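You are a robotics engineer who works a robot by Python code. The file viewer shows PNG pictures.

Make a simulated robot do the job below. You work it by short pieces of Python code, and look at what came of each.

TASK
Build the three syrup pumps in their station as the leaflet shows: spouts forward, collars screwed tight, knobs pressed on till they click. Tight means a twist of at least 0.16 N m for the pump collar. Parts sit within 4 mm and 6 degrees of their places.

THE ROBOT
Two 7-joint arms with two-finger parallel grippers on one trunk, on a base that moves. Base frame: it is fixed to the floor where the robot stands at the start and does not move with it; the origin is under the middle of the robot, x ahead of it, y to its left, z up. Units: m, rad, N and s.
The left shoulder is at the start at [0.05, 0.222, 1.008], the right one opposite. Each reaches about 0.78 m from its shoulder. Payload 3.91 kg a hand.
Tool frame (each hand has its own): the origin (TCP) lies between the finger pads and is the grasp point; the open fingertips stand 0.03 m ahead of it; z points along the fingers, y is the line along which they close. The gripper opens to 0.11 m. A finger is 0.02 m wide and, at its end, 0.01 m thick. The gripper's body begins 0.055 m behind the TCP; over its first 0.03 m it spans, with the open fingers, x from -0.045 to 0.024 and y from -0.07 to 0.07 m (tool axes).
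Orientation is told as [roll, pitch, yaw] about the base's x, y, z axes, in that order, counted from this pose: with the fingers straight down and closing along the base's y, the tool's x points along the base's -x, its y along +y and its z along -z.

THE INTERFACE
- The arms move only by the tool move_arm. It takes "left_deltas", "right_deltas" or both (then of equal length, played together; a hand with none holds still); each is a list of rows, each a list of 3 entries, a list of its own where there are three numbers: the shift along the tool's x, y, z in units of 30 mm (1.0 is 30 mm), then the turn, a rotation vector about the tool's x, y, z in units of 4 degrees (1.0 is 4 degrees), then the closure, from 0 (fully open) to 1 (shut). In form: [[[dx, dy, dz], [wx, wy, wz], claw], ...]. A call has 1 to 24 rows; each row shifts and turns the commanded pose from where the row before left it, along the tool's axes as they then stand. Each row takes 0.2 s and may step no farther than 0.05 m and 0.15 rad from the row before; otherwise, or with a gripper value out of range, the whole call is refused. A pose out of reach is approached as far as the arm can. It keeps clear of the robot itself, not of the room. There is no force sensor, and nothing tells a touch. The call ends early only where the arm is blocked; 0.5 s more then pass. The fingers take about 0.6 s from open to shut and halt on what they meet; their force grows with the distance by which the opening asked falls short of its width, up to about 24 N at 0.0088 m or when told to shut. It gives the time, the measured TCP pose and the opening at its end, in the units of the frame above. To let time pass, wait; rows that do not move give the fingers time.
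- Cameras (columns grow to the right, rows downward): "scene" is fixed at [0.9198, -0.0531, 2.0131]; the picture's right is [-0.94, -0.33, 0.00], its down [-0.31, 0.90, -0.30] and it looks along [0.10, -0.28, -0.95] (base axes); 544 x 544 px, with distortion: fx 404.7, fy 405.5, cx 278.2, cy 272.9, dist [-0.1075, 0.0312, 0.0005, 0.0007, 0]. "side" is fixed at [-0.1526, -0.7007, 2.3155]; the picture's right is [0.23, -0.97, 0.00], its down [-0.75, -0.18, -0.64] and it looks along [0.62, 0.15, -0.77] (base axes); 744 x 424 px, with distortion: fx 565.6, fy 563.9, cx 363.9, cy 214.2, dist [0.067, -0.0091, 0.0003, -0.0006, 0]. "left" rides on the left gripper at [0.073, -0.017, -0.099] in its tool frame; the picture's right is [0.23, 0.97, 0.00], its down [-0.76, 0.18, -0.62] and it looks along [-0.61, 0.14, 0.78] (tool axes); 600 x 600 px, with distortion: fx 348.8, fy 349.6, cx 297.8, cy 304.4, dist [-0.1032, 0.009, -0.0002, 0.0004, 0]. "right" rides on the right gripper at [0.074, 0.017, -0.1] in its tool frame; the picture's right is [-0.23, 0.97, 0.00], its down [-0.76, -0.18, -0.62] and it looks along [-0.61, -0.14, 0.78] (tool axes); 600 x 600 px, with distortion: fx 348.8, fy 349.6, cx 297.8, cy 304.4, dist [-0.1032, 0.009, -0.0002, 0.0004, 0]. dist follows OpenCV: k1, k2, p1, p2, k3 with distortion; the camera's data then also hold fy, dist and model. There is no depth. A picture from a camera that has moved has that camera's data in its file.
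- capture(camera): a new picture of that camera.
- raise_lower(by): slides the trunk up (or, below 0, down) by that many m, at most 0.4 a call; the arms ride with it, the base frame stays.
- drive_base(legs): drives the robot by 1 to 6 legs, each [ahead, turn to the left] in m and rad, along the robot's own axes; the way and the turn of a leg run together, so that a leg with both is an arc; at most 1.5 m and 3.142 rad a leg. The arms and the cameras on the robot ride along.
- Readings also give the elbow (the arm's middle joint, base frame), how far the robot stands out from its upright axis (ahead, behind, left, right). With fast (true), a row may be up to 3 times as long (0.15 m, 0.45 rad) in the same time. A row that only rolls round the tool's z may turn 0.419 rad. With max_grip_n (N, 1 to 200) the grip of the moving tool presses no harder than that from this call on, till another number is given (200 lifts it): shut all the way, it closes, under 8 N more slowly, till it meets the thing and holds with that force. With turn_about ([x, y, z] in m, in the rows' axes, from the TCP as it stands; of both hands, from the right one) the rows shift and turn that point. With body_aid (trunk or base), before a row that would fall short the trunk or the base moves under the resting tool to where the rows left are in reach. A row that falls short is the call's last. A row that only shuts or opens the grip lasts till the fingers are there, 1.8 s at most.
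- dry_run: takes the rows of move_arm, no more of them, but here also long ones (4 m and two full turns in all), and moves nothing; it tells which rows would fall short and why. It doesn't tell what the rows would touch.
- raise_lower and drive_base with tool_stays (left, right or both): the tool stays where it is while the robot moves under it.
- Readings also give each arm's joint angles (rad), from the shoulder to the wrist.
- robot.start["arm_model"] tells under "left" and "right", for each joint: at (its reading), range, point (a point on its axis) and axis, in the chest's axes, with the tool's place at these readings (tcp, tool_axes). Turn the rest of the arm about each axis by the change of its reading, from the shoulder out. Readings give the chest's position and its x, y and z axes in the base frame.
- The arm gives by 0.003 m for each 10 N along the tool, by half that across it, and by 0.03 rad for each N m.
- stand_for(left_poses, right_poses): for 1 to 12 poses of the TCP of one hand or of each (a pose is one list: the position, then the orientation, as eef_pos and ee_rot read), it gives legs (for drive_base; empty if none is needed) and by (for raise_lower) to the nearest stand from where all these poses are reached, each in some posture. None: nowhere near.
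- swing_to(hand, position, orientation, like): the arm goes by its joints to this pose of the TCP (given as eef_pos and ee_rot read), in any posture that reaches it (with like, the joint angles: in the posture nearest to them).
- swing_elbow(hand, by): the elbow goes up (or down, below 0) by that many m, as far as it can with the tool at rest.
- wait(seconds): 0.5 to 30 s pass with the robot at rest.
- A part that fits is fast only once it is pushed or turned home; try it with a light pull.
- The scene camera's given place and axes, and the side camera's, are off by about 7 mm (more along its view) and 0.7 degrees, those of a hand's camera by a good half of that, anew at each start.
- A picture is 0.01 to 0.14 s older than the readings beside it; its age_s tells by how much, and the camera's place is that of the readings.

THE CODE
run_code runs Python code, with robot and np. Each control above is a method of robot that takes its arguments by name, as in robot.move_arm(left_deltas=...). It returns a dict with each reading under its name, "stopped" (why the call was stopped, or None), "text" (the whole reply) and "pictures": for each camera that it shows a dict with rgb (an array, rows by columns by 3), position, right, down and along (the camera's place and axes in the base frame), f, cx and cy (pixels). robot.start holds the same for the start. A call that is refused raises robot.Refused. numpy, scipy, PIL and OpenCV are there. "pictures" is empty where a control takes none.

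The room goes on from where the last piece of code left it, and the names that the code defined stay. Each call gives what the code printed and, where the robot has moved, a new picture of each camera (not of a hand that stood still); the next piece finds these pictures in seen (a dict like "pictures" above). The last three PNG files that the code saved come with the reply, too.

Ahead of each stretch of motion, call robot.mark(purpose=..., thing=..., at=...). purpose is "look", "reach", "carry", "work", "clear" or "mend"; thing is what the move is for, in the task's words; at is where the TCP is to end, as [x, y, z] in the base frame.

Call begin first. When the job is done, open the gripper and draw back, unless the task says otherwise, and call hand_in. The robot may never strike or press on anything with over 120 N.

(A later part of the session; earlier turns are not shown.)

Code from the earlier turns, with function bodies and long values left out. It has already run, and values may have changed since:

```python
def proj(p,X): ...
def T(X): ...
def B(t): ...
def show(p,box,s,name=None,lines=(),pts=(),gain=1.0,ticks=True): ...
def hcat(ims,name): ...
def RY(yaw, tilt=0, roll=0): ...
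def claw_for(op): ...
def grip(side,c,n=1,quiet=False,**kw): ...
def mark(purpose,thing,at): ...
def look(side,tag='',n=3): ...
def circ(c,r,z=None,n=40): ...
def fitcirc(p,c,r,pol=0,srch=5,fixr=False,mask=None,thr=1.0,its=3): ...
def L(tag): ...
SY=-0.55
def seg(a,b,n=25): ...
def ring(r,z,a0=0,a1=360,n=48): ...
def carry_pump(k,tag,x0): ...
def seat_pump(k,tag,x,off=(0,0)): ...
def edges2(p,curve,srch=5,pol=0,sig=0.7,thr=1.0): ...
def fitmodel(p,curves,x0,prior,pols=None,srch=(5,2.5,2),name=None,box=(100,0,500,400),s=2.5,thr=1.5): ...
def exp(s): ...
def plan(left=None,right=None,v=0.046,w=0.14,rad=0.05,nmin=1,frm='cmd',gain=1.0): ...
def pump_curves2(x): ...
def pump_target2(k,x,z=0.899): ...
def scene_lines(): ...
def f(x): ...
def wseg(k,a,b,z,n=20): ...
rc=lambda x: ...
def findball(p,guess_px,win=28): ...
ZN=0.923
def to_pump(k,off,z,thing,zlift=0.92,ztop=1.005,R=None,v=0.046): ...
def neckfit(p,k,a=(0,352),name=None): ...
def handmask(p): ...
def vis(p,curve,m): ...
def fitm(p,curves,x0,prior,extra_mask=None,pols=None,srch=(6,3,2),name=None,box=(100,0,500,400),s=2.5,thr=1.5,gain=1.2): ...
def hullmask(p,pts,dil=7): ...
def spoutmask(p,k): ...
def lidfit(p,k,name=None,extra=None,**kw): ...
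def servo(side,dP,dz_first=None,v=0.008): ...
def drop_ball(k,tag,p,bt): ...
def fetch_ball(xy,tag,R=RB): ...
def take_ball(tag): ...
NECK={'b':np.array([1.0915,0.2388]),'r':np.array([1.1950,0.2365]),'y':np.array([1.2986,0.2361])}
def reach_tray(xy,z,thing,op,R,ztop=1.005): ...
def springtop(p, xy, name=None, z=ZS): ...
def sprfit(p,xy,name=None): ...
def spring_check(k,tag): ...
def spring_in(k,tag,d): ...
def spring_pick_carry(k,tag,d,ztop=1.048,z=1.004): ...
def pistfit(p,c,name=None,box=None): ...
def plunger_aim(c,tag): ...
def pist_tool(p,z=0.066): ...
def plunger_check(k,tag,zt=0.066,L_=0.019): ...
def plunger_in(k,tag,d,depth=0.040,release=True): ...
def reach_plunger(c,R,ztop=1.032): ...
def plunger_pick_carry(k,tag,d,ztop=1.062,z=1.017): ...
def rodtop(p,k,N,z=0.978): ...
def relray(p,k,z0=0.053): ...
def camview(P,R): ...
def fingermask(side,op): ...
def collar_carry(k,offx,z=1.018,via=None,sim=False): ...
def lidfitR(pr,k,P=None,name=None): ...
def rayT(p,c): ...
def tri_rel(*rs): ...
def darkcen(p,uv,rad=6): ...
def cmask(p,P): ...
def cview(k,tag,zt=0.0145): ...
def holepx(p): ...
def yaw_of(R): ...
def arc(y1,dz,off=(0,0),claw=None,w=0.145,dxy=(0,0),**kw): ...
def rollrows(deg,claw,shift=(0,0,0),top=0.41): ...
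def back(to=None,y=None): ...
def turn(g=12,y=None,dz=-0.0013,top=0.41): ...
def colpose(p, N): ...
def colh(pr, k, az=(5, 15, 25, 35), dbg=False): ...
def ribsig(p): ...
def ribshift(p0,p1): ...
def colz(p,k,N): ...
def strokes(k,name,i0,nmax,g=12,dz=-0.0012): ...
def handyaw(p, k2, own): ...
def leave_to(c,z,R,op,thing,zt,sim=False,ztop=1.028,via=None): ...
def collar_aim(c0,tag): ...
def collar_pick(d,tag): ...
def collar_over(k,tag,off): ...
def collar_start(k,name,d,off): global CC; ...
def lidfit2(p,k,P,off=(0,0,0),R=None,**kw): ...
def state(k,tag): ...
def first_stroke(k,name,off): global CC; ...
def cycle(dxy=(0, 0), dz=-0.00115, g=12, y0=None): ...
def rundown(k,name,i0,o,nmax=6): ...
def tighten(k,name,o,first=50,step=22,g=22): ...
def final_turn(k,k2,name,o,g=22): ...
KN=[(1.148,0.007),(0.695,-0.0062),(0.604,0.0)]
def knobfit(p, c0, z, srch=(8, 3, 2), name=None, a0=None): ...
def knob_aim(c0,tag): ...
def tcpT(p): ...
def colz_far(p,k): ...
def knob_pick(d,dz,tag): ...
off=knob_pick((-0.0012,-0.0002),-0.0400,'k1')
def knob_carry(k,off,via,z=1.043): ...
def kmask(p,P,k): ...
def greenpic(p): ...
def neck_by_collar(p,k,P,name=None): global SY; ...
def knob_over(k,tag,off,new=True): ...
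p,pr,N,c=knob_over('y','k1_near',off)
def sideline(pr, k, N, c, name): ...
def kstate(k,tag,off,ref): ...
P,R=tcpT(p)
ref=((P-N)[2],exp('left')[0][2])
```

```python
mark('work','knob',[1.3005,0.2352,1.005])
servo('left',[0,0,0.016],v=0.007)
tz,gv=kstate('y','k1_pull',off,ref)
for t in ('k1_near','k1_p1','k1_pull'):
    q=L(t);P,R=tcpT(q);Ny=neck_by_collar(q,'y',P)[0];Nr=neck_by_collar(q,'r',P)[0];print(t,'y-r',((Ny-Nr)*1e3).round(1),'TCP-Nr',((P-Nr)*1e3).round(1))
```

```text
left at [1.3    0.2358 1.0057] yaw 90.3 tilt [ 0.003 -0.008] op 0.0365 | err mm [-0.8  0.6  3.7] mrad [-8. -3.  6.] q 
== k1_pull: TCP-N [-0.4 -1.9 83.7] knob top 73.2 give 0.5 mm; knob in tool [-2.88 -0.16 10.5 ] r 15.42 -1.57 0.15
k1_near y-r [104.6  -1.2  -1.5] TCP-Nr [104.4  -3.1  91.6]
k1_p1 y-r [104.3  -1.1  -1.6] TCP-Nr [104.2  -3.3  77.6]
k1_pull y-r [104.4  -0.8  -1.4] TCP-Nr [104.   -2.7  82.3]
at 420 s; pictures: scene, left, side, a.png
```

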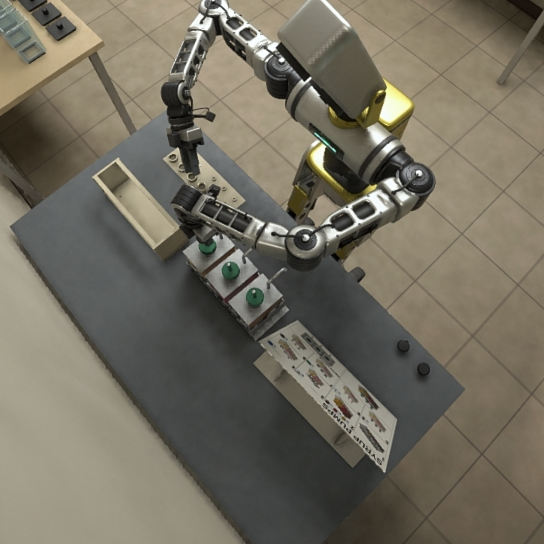

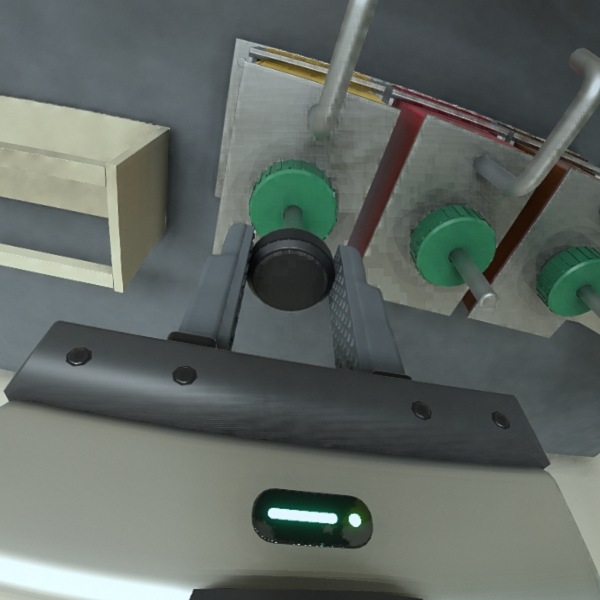

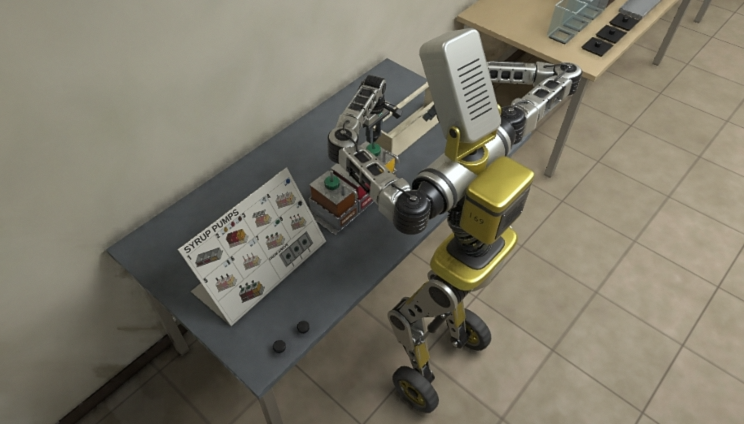

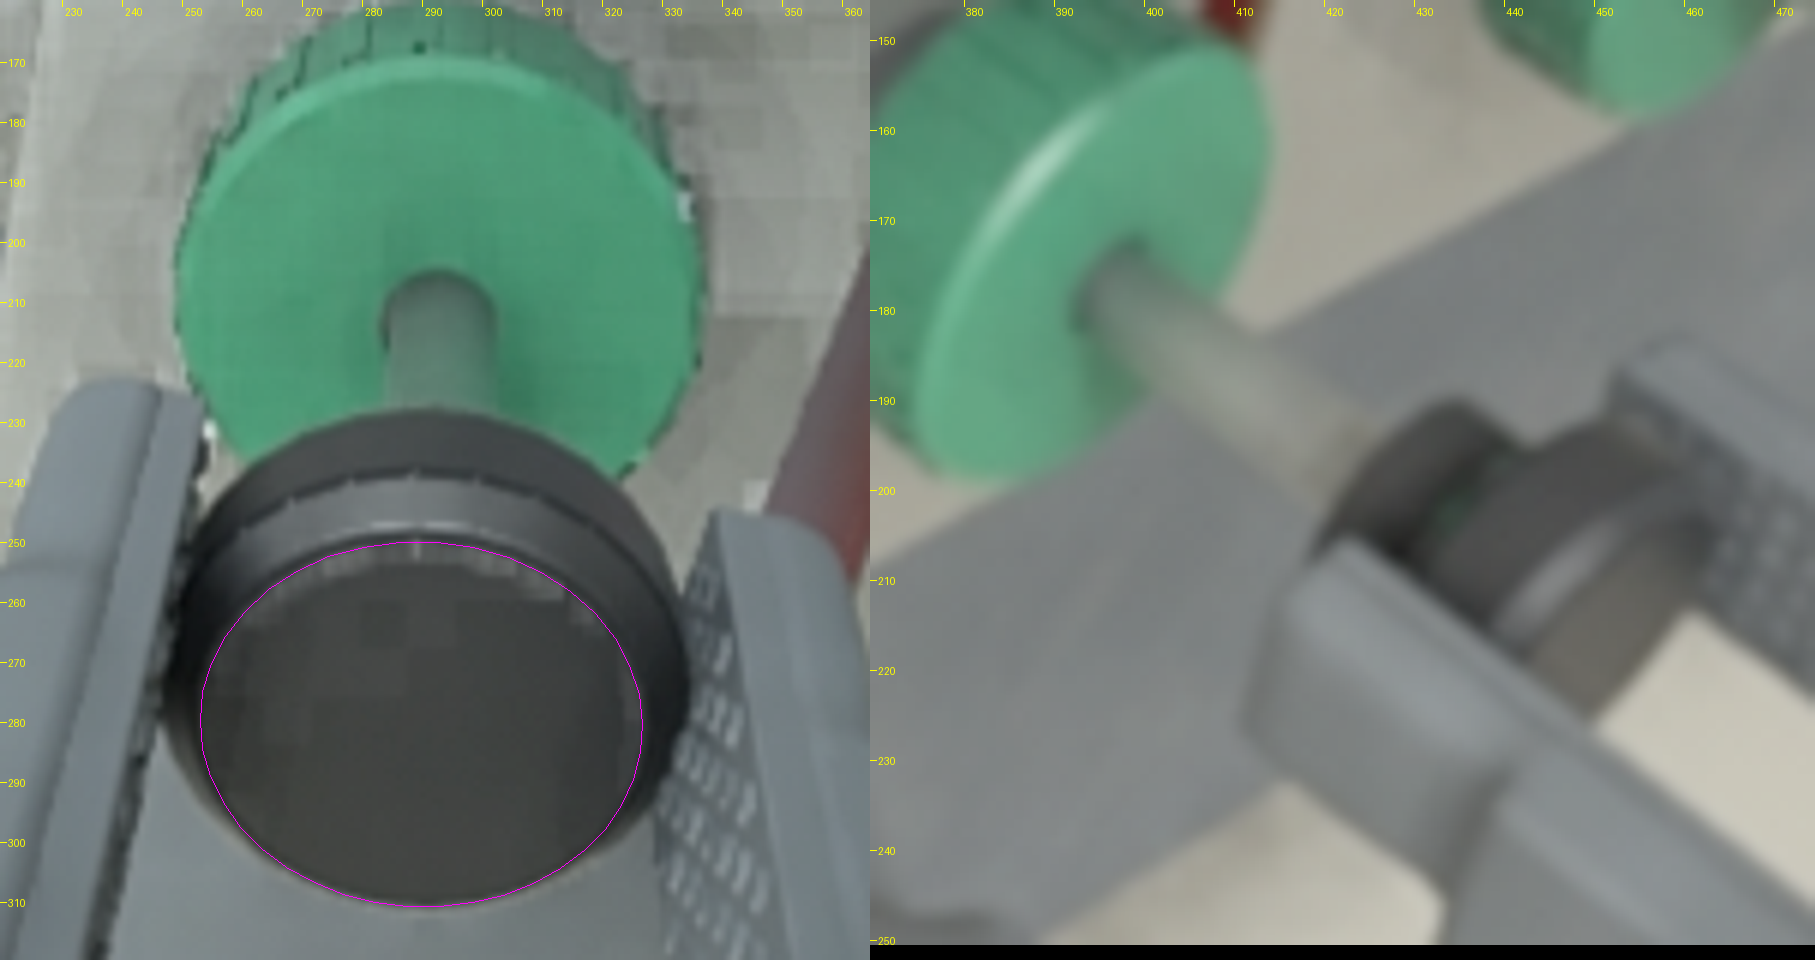

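```python
servo('left',[0,0,0.014],v=0.007)
tz,gv=kstate('y','k1_pull2',off,ref)
pr=L('k1_pull2_R');hcat([show(L('k1_near_R'),(400,170,480,240),11,gain=1.4),show(pr,(400,170,480,240),11,gain=1.4)],'b.png')
```

```text
left at [1.3008 0.2351 1.0182] yaw 90.3 tilt [ 0.002 -0.004] op 0.0365 | err mm [ 0.  -0.1  2.2] mrad [-4. -2.  6.] q 
== k1_pull2: TCP-N [ 0.  -1.7 96.6] knob top 86.1 give -0.6 mm; knob in tool [-2.93 -0.19 10.5 ] r 15.45 -1.58 0.16
at 421 s; pictures: scene, left, side, a.png, b.png
```

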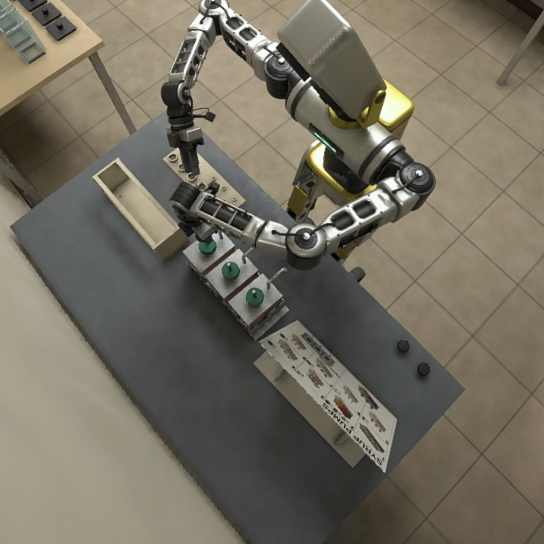

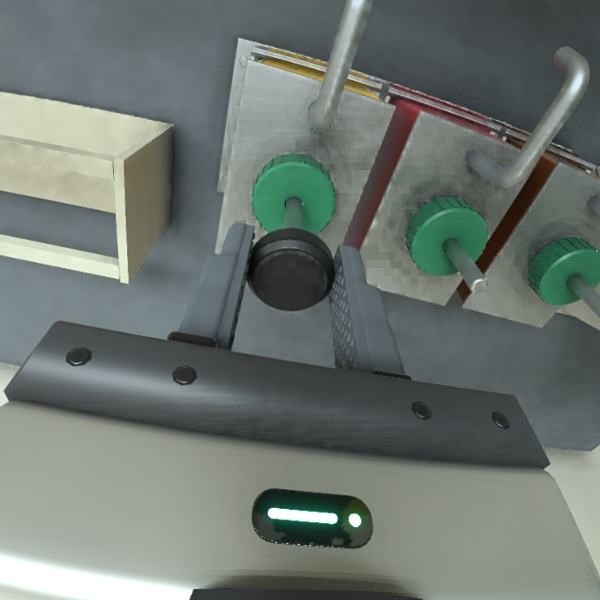

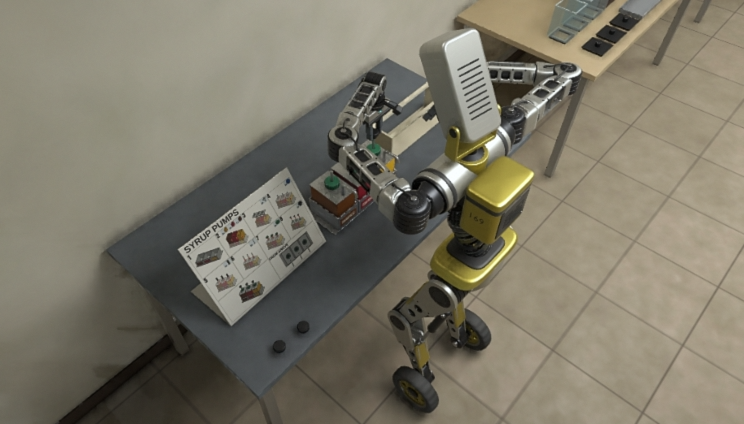

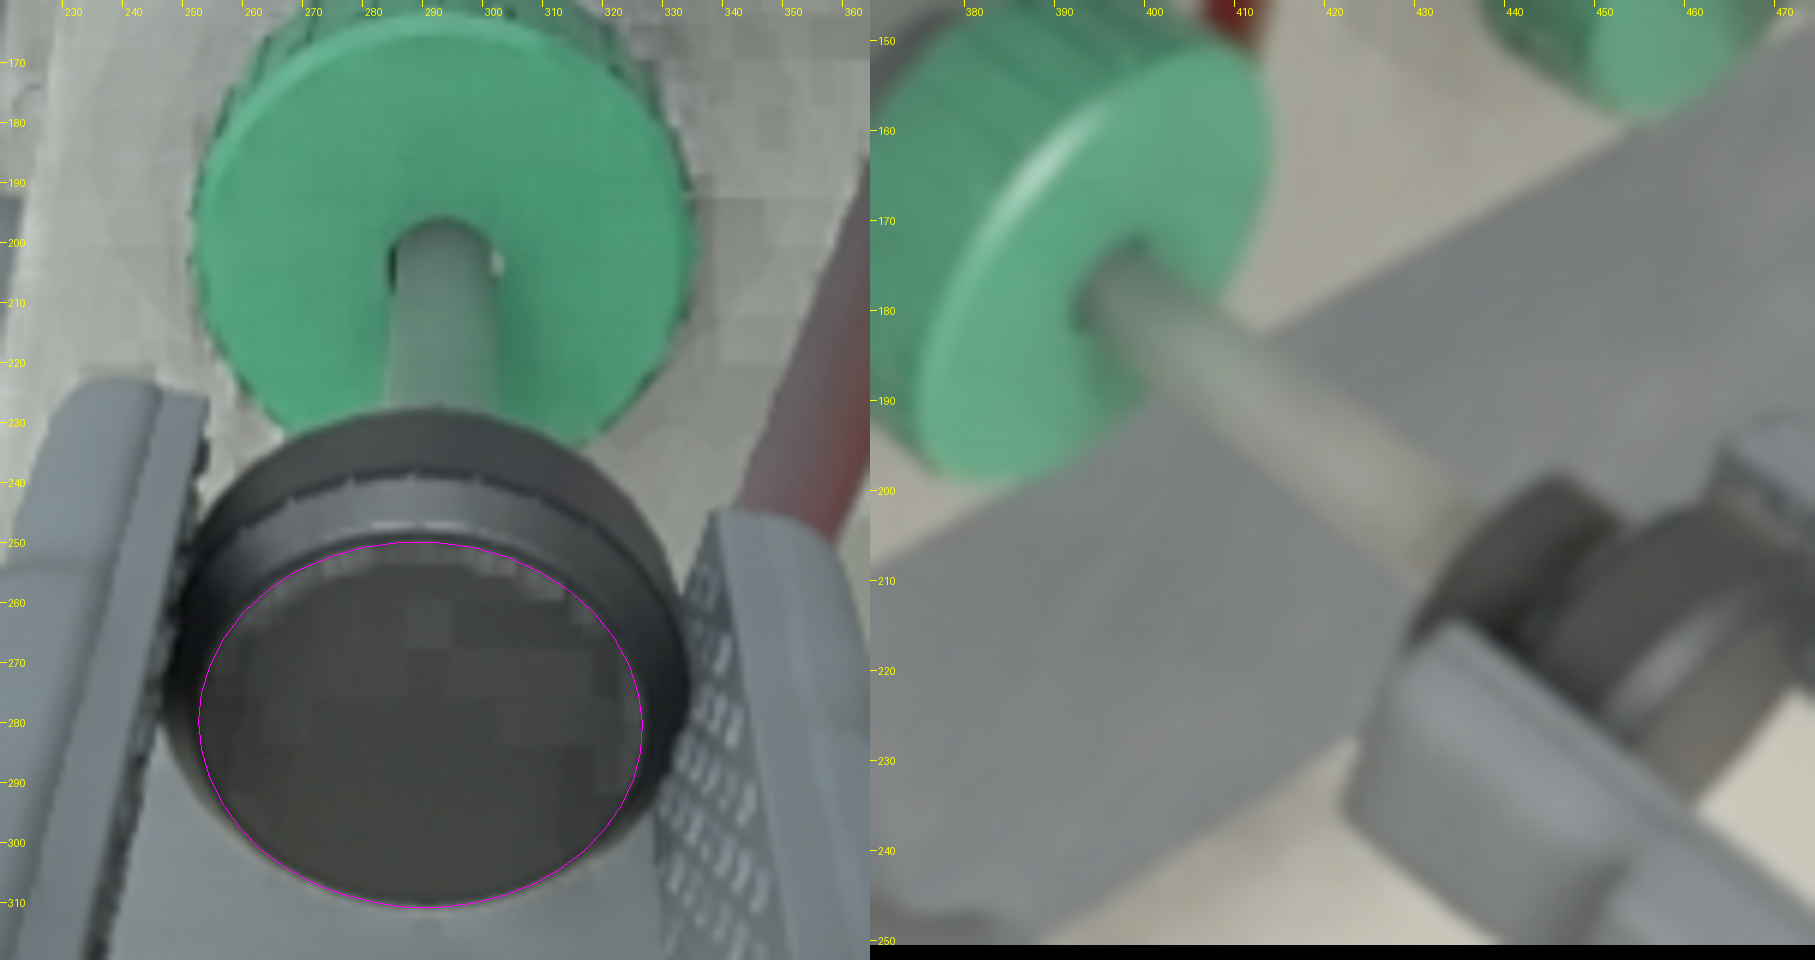

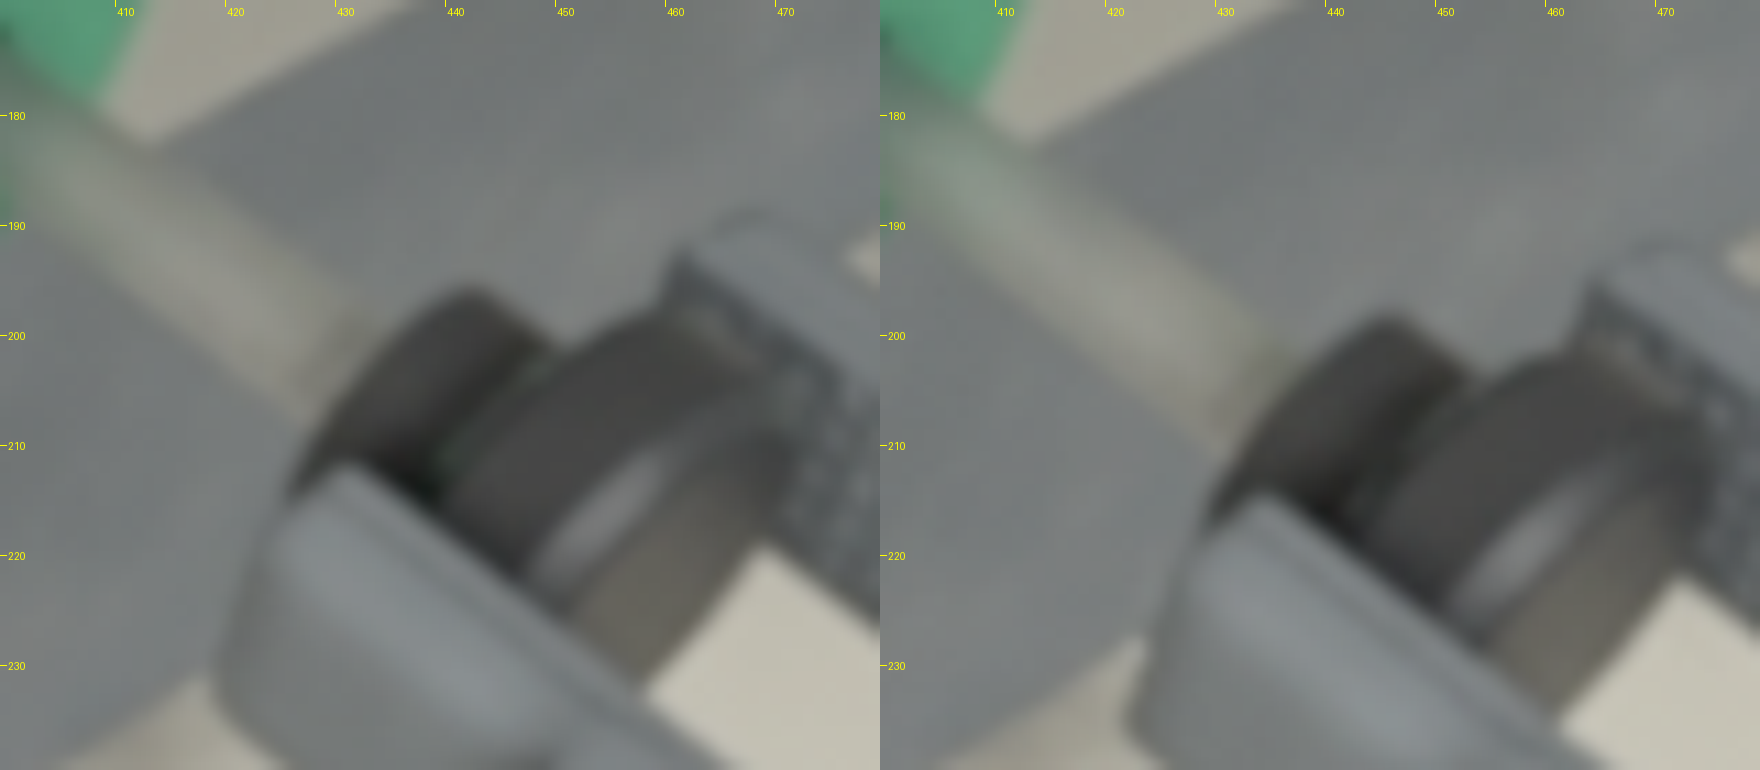

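```python
servo('left',[0,0,0.007],v=0.007)
tz,gv=kstate('y','k1_pull3',off,ref)
pr=L('k1_pull3_R');hcat([show(L('k1_above_R'),(400,170,480,240),11,gain=1.4),show(pr,(400,170,480,240),11,gain=1.4)],'b.png')
```

```text
left at [1.2997 0.2359 1.0254] yaw 90.3 tilt [ 0.    -0.004] op 0.0365 | err mm [-1.1  0.7  2.4] mrad [-4. -0.  6.] q 
== k1_pull3: TCP-N [  0.4  -1.3 104.4] knob top 93.8 give 0.2 mm; knob in tool [-2.94 -0.17 10.5 ] r 15.45 -1.54 0.17
at 422 s; pictures: scene, left, side, a.png, b.png
```

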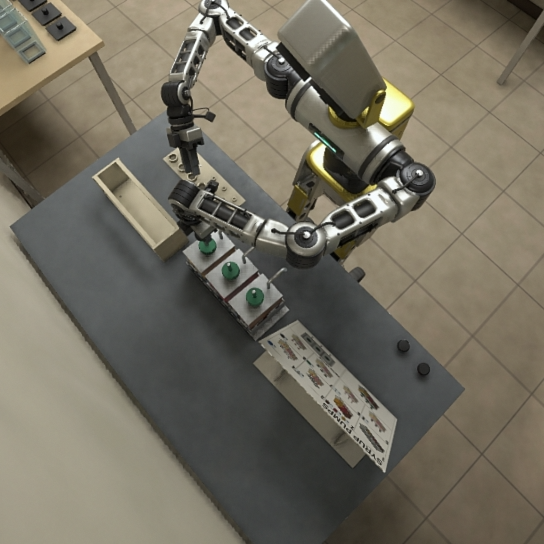

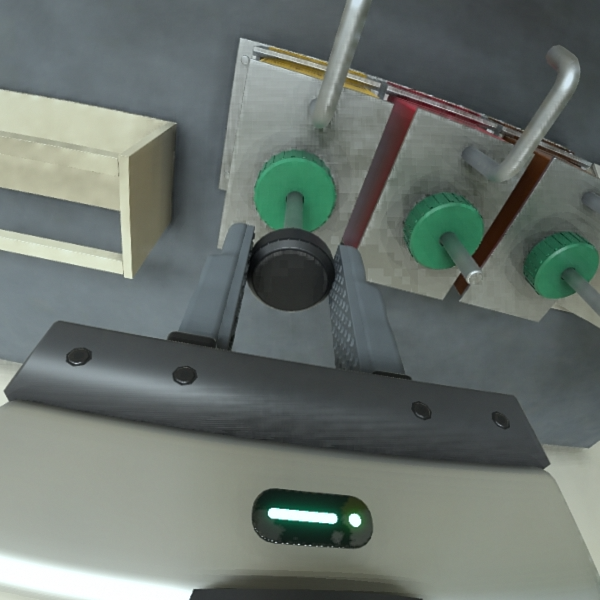

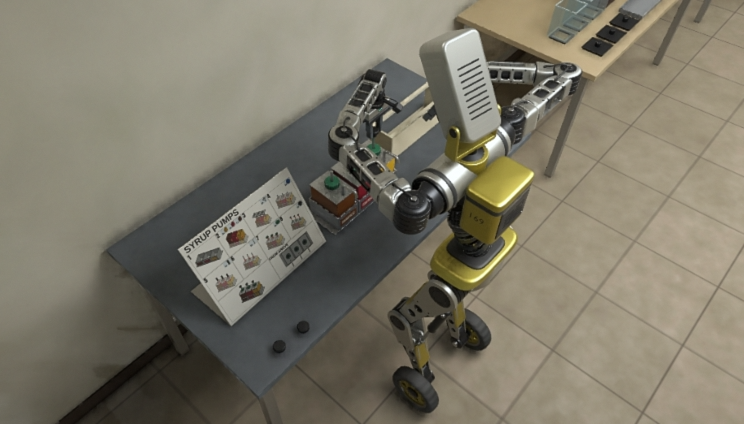

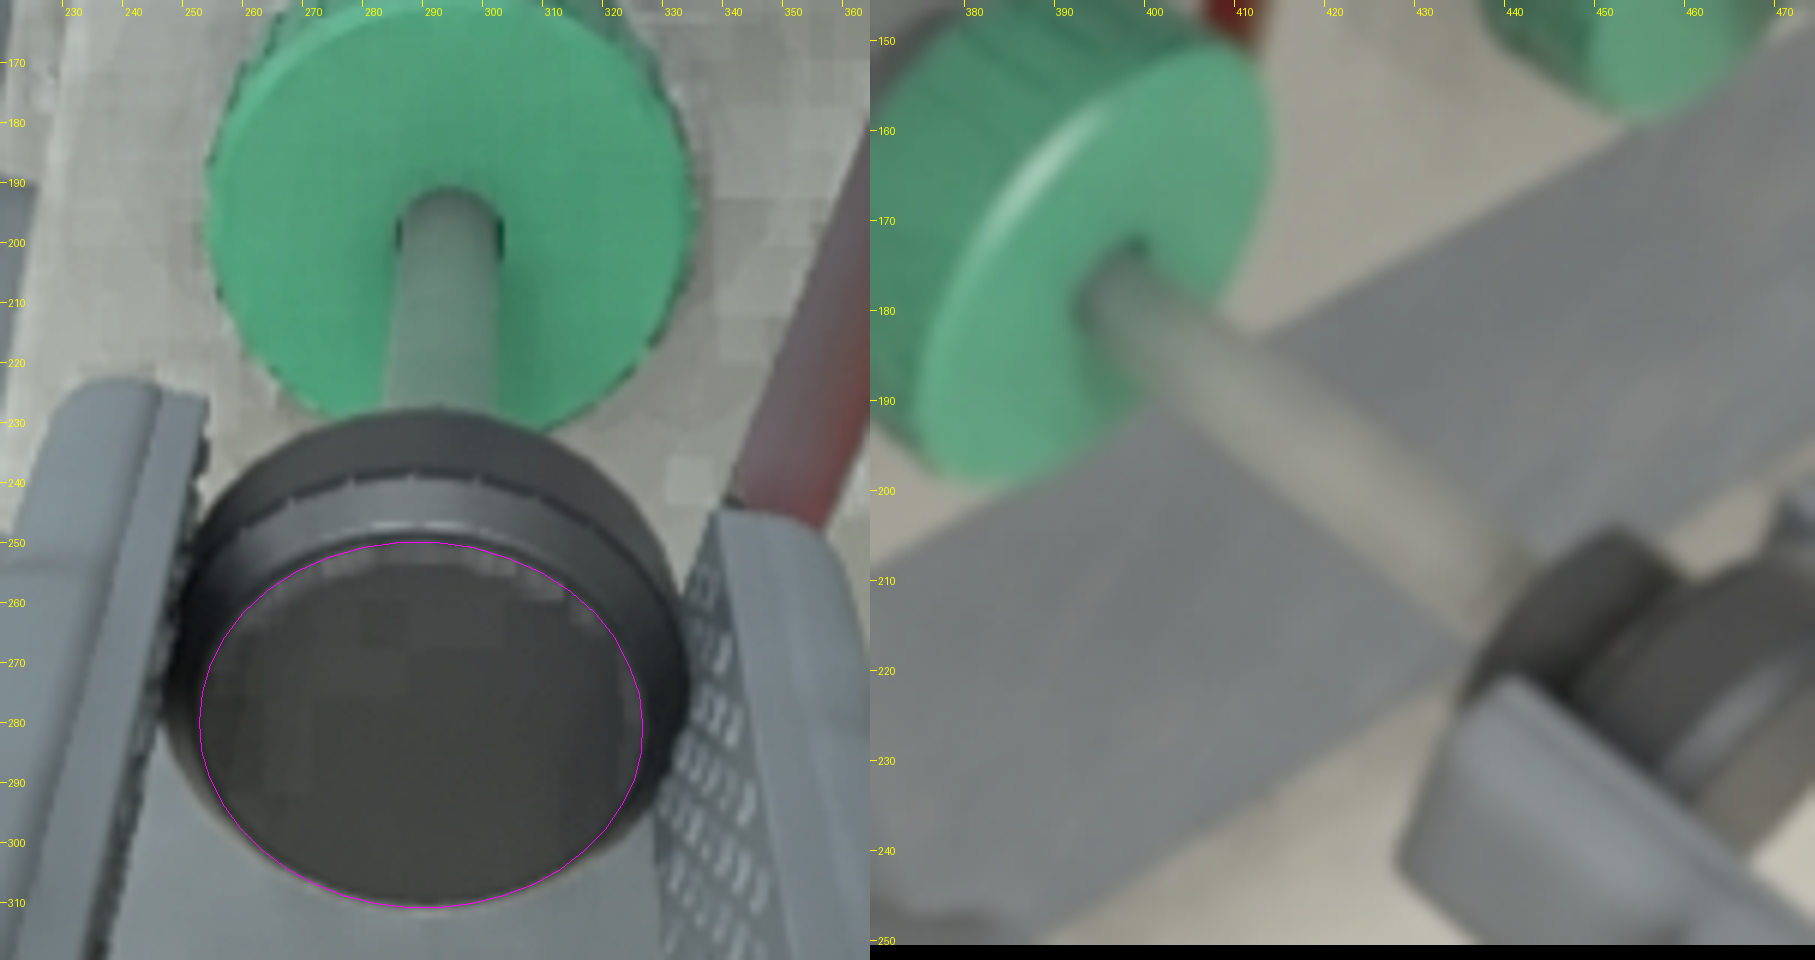

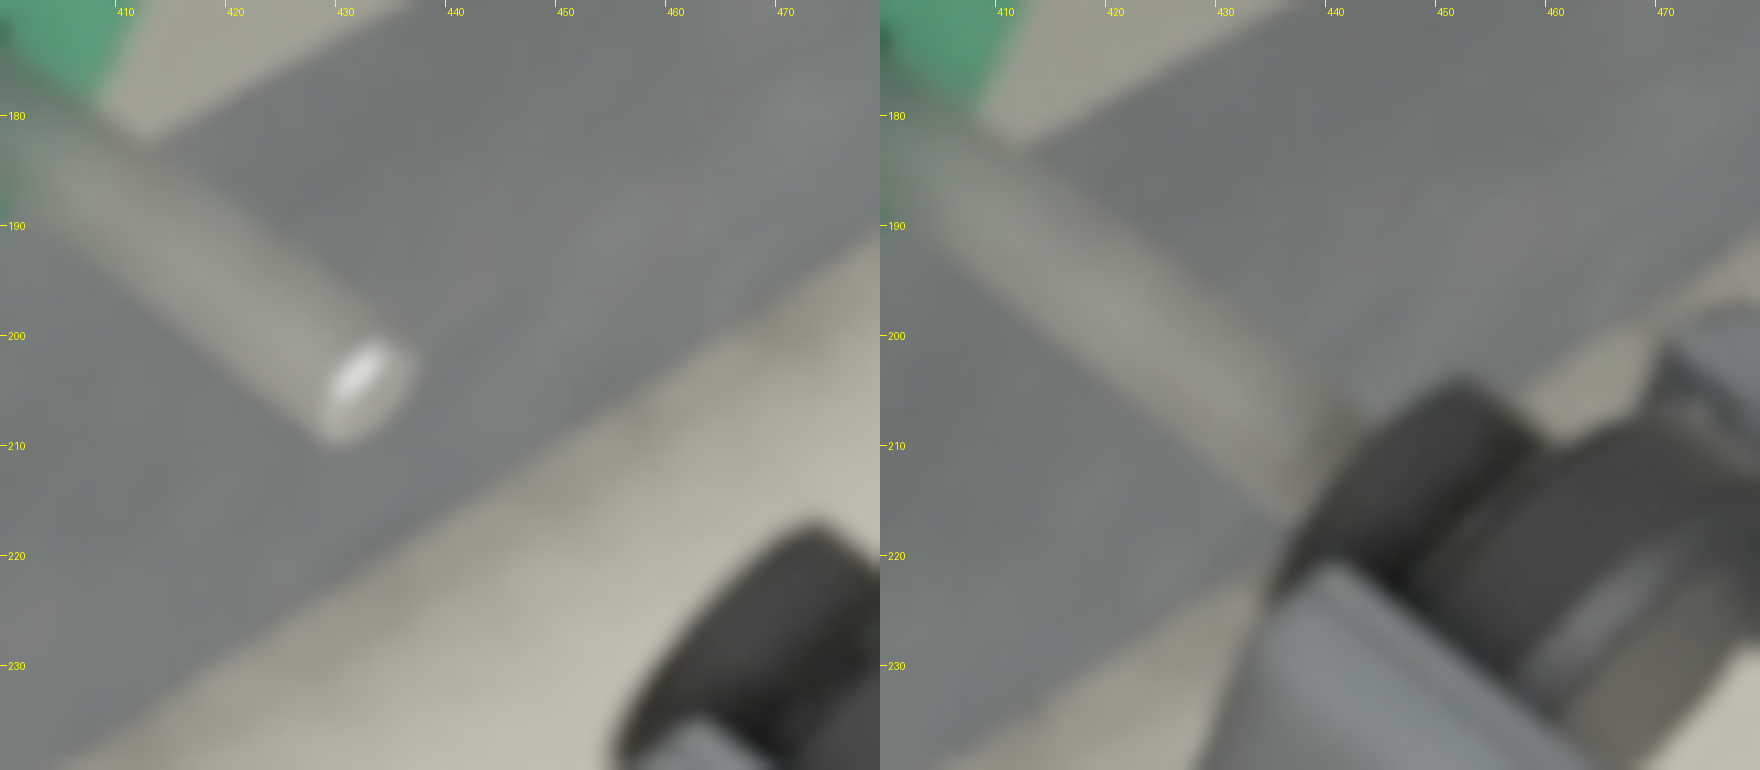

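```python
servo('left',[-0.0002,-0.0003,-0.0252],v=0.013)
tz,gv=kstate('y','k1_seat',off,ref)
mark('clear','knob',[1.3005,0.2352,1.04])
grip('left',claw_for(0.058),quiet=True)
p=look('left','k1_rel',4);P,R=tcpT(p);N=neck_by_collar(p,'y',P)[0];print('TCP-N',((P-N)*1e3).round(1))
show(p,(220,160,365,320),6,'b.png',gain=1.3,lines=[circ(N+[0,0,0.069],0.0153),circ(N+[0,0,0.066],0.0185)])
leave_to(KN[1],0.835,RY(80),0.06,'knob',0.799,ztop=1.045,via=[([1.04,0.135,1.035],RY(85)),([0.90,0.075,0.96],RY(80))],sim=True)
```

```text
left at [1.3006 0.2357 1.0025] yaw 90.3 tilt [ 0.    -0.004] op 0.0365 | err mm [0.  0.8 4.7] mrad [-4. -0.  6.] q 
== k1_seat: TCP-N [ 0.4 -1.8 80.4] knob top 69.9 give 1.5 mm; knob in tool [-2.94 -0.18 10.5 ] r 15.46 -1.57 0.16
left at [1.3006 0.2358 1.0025] yaw 90.3 tilt [ 0.002 -0.004] op 0.0583 | err mm [-0.   0.8  4.7] mrad [-4. -2.  6.] q 
TCP-N [ 0.3 -1.7 80.5]
[1.3006 0.2356 1.0035] elb [1.0344 0.1255 1.2033] leaf 0.272 q [ 1.61 -0.12 -1.63  1.11  1.63 -1.53  1.25]  
[1.3006 0.2353 1.0242] elb [1.0342 0.125  1.214 ] leaf 0.280 q [ 1.64 -0.12 -1.6   1.11  1.66 -1.57  1.25]  
[1.2753 0.2252 1.0426] elb [1.0036 0.1289 1.2245] leaf 0.278 q [ 1.67 -0.01 -1.58  1.26  1.68 -1.59  1.3 ]  
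[1.1703 0.185  1.04  ] elb [0.8895 0.1184 1.2244] leaf 0.269 q [ 1.68  0.37 -1.58  1.76  1.68 -1.58  1.36]  
[1.0522 0.1394 1.0325] elb [0.7758 0.0562 1.2165] leaf 0.279 q [ 1.67  0.81 -1.58  2.14  1.66 -1.59  1.26]  
[0.97   0.105  0.9975] elb [ 0.7115 -0.0231  1.198 ] leaf 0.272 q [ 1.61  1.16 -1.64  2.32  1.56 -1.54  1.05]  
[0.8926 0.0726 0.9582] elb [ 0.6789 -0.1172  1.1892] leaf 0.278 q [ 1.52  1.49 -1.72  2.37  1.43 -1.44  0.74]  
[0.7975 0.0364 0.92  ] elb [ 0.6784 -0.212   1.1961] leaf 0.289 q [ 1.44  1.81 -1.8   2.28  1.36 -1.28  0.34]  
[0.7165 0.0057 0.8864] elb [ 0.6875 -0.2517  1.2037] leaf 0.298 q [ 1.4   1.95 -1.89  2.08  1.38 -1.13  0.01]  
[ 0.695  -0.0042  0.8575] elb [ 0.6862 -0.2473  1.2028] leaf 0.292 q [ 1.38  1.93 -1.97  1.98  1.38 -1.01 -0.06]  
[ 0.695  -0.0062  0.835 ] elb [ 0.683  -0.2353  1.2002] leaf 0.282 q [ 1.37  1.88 -2.04  1.95  1.36 -0.93 -0.04]
at 423 s; pictures: scene, left, side, a.png, b.png
```

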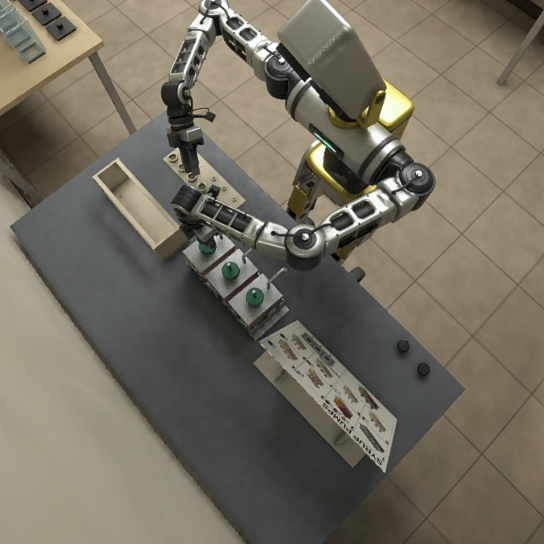

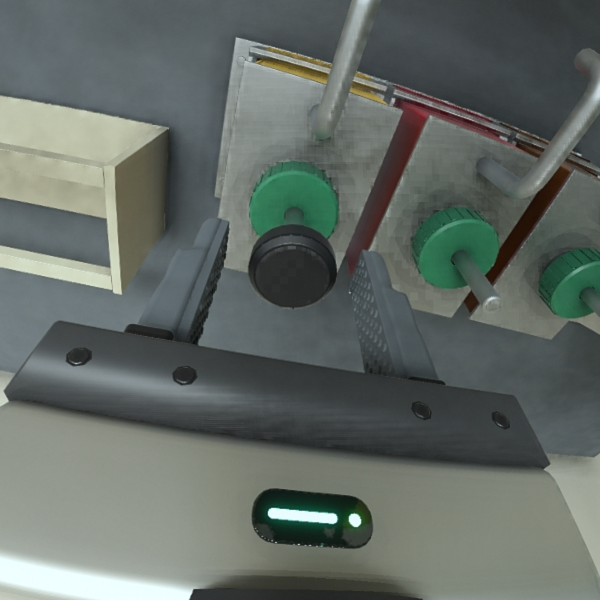

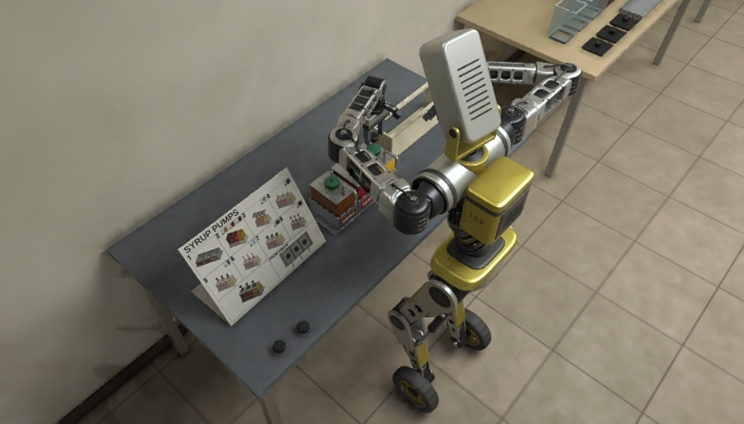

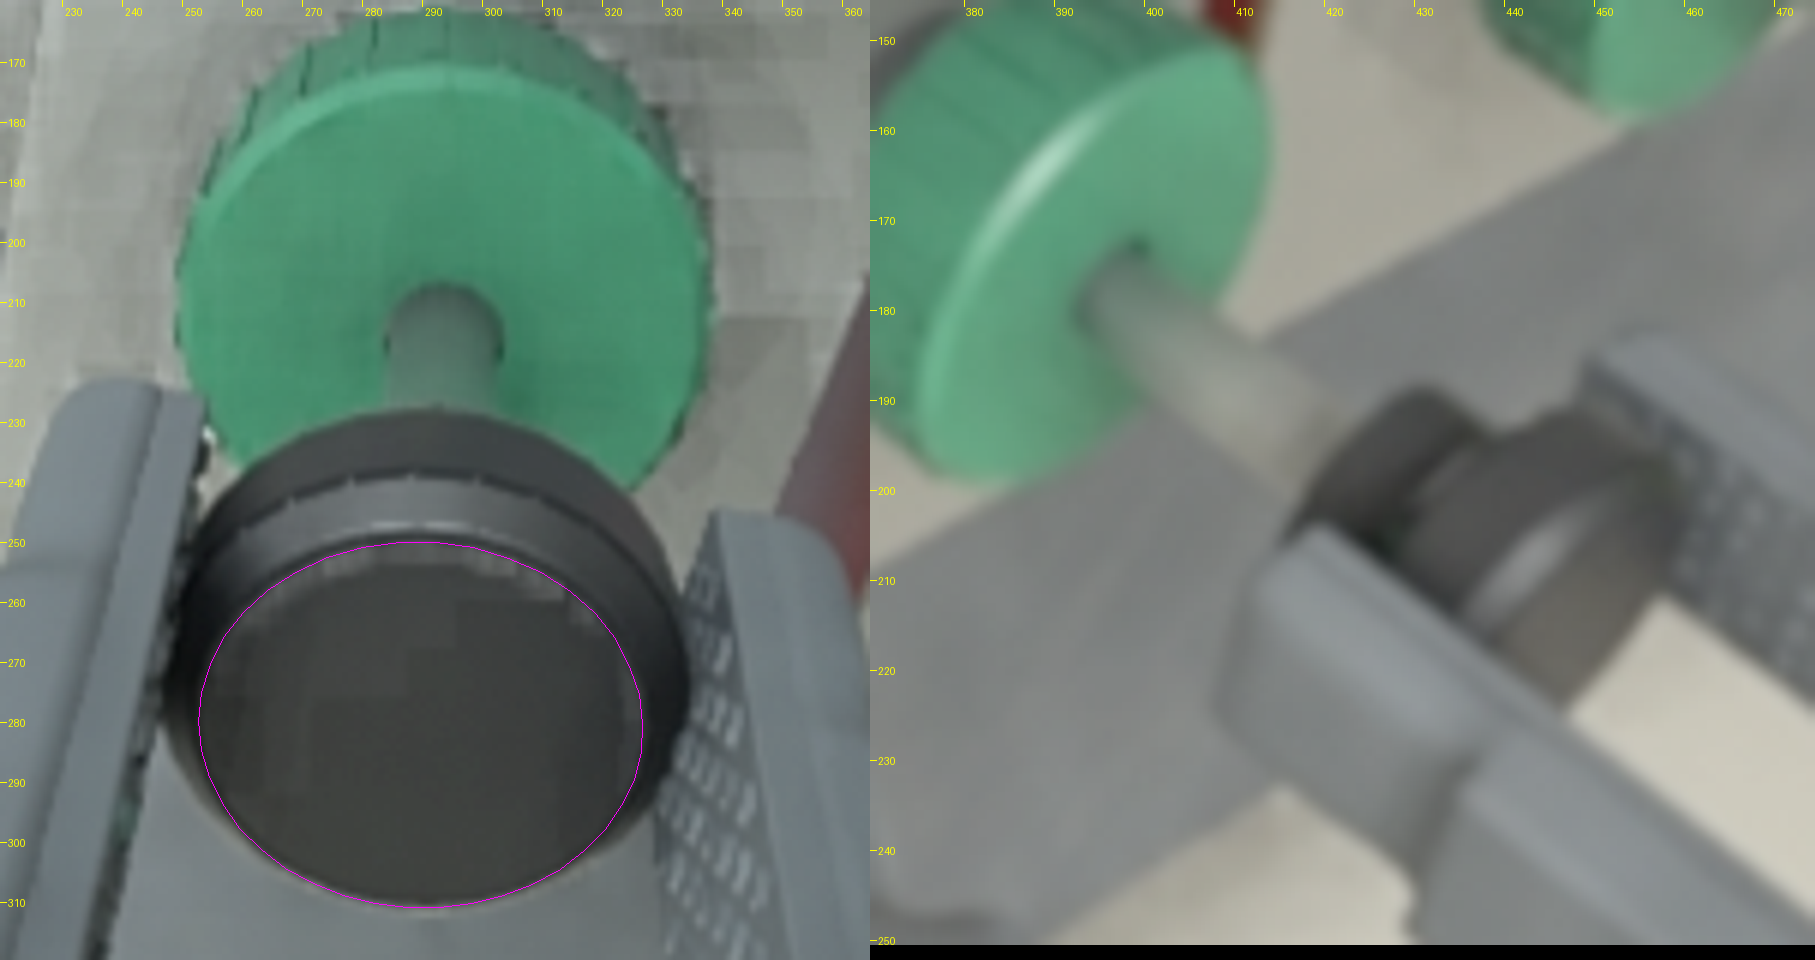

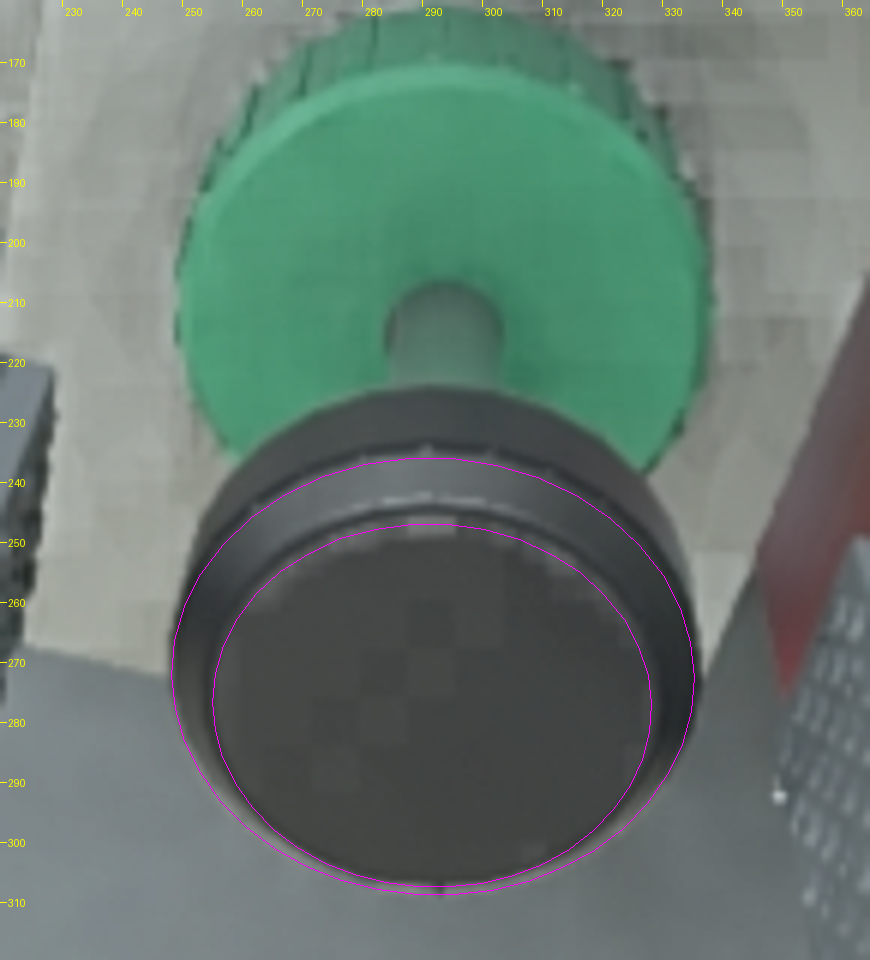

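```python
leave_to(KN[1],0.835,RY(80),0.06,'knob',0.799,ztop=1.045,via=[([1.04,0.135,1.035],RY(85)),([0.90,0.075,0.96],RY(80))])
d=knob_aim(KN[1],'k2')
```

```text
left at [ 0.6961 -0.0094  0.8361] yaw 80.5 tilt [-0.003   0.0005] op 0.0593 | err mm [ 1.1 -3.2  1.1] mrad [1. 3. 9.] q [1.333, 1.888, -2.019, 1.958, 1.358, -0.922, -0.021]
[ 0.6955 -0.0072  0.787 ] 0.0183203539166175 0.11065824171772182 66
[ 0.6951 -0.0049  0.787 ] 0.015141854955675736 0.18071182088136384 70 diff [ -1.2   2.1 -50. ]
at 427 s; pictures: scene, left, side, a.png
```

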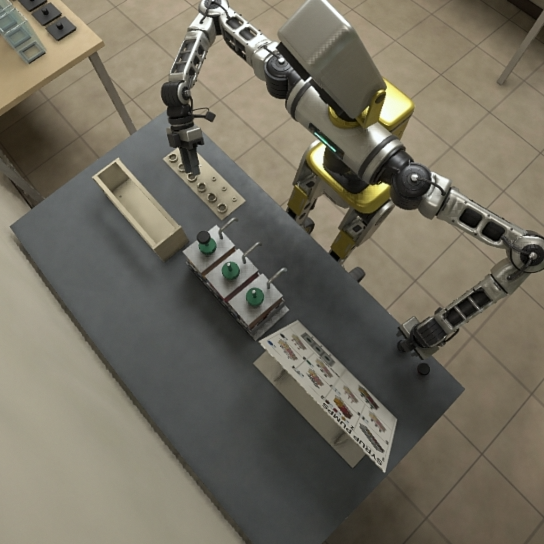

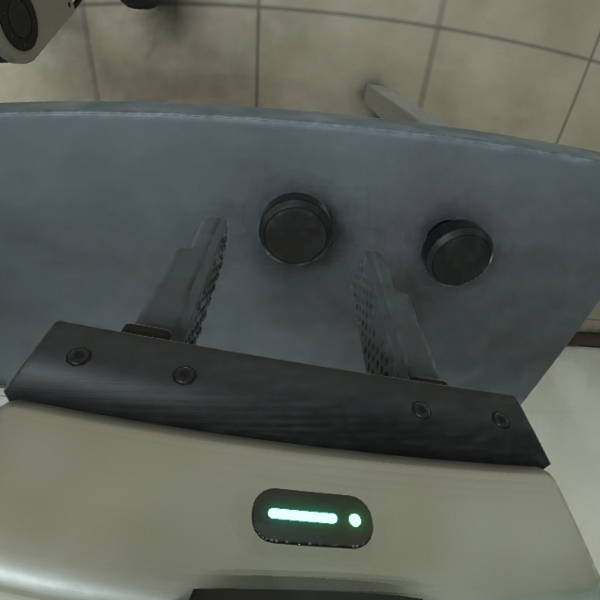

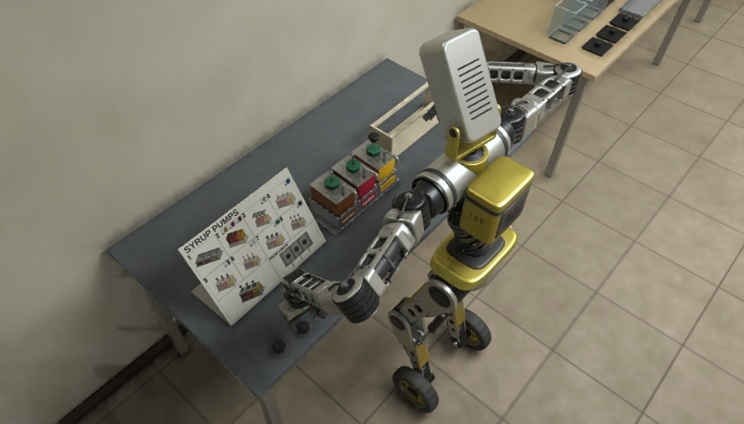

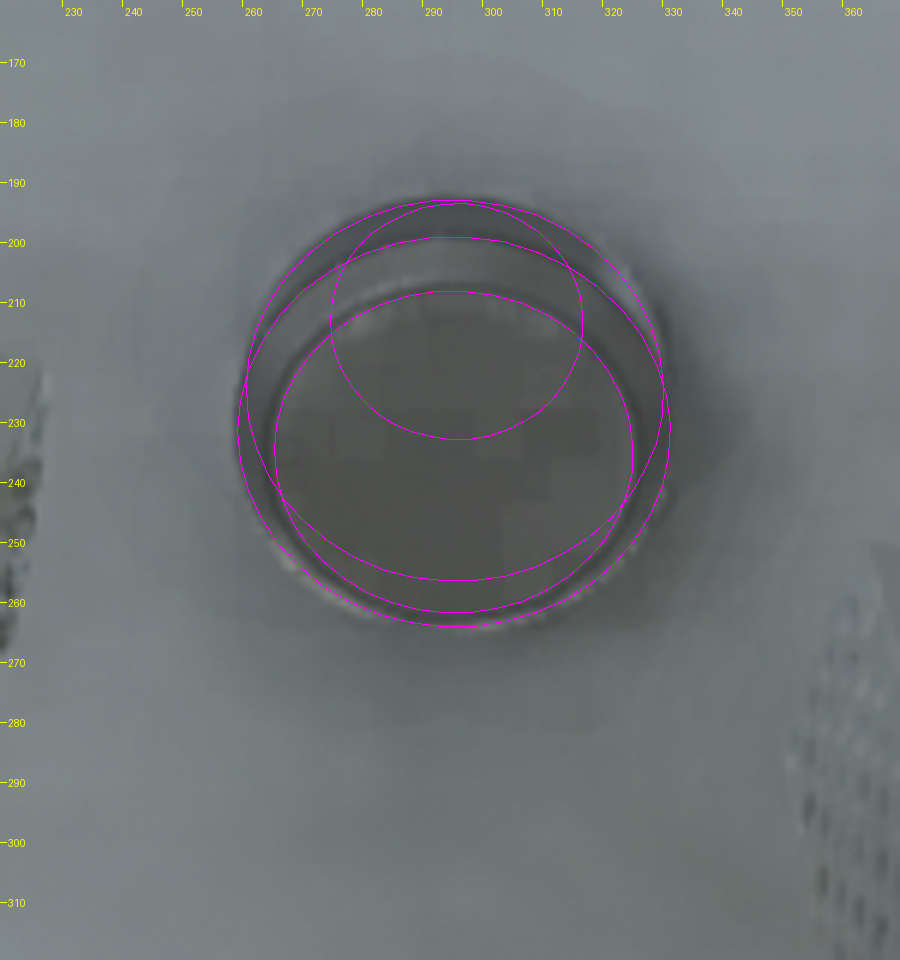

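```python
off=knob_pick((-0.0008,0.0010),-0.0385,'k2')
NECK['r']=(1.1958,0.2385)
knob_carry('r',off,[([0.90,0.075,0.96],RY(85)),([1.03,0.135,1.045],RY(90))],z=1.040)
p,pr,N,c=knob_over('r','k2_above',off)
```

```text
left at [ 0.6953 -0.0065  0.7978] yaw 80.5 tilt [-0.0013 -0.0018] op 0.0593 | err mm [ 1.1 -1.3  1.3] mrad [-2.  1.  9.] q 
left at [ 0.6952 -0.0067  0.7978] yaw 80.5 tilt [-0.0033 -0.0015] op 0.0363 | err mm [ 1.  -1.5  1.3] mrad [-1.  3.  9.] q [1.292, 1.777, -2.115, 1.866, 1.342, -0.777, 0.023]
top r 0.015252468543070585 0.16077720485579722 off tool [-0.4167 -0.1685 11.6777]
left at [1.1951 0.2394 1.0406] yaw 90.1 tilt [0.001 0.   ] op 0.0363 | err mm [-0.5  1.3  0.6] mrad [ 0. -1.  2.] q [1.66, 0.234, -1.581, 1.456, 1.656, -1.588, 1.246]
N [1.1962 0.2385 0.923 ] -1.59 0.06 by collar [1.1964 0.2382] knob top-N [  0.6   0.6 106. ] in tool [ 0.73 -0.28 11.68]
at 433 s; pictures: scene, left, side, b.png, a.png
```

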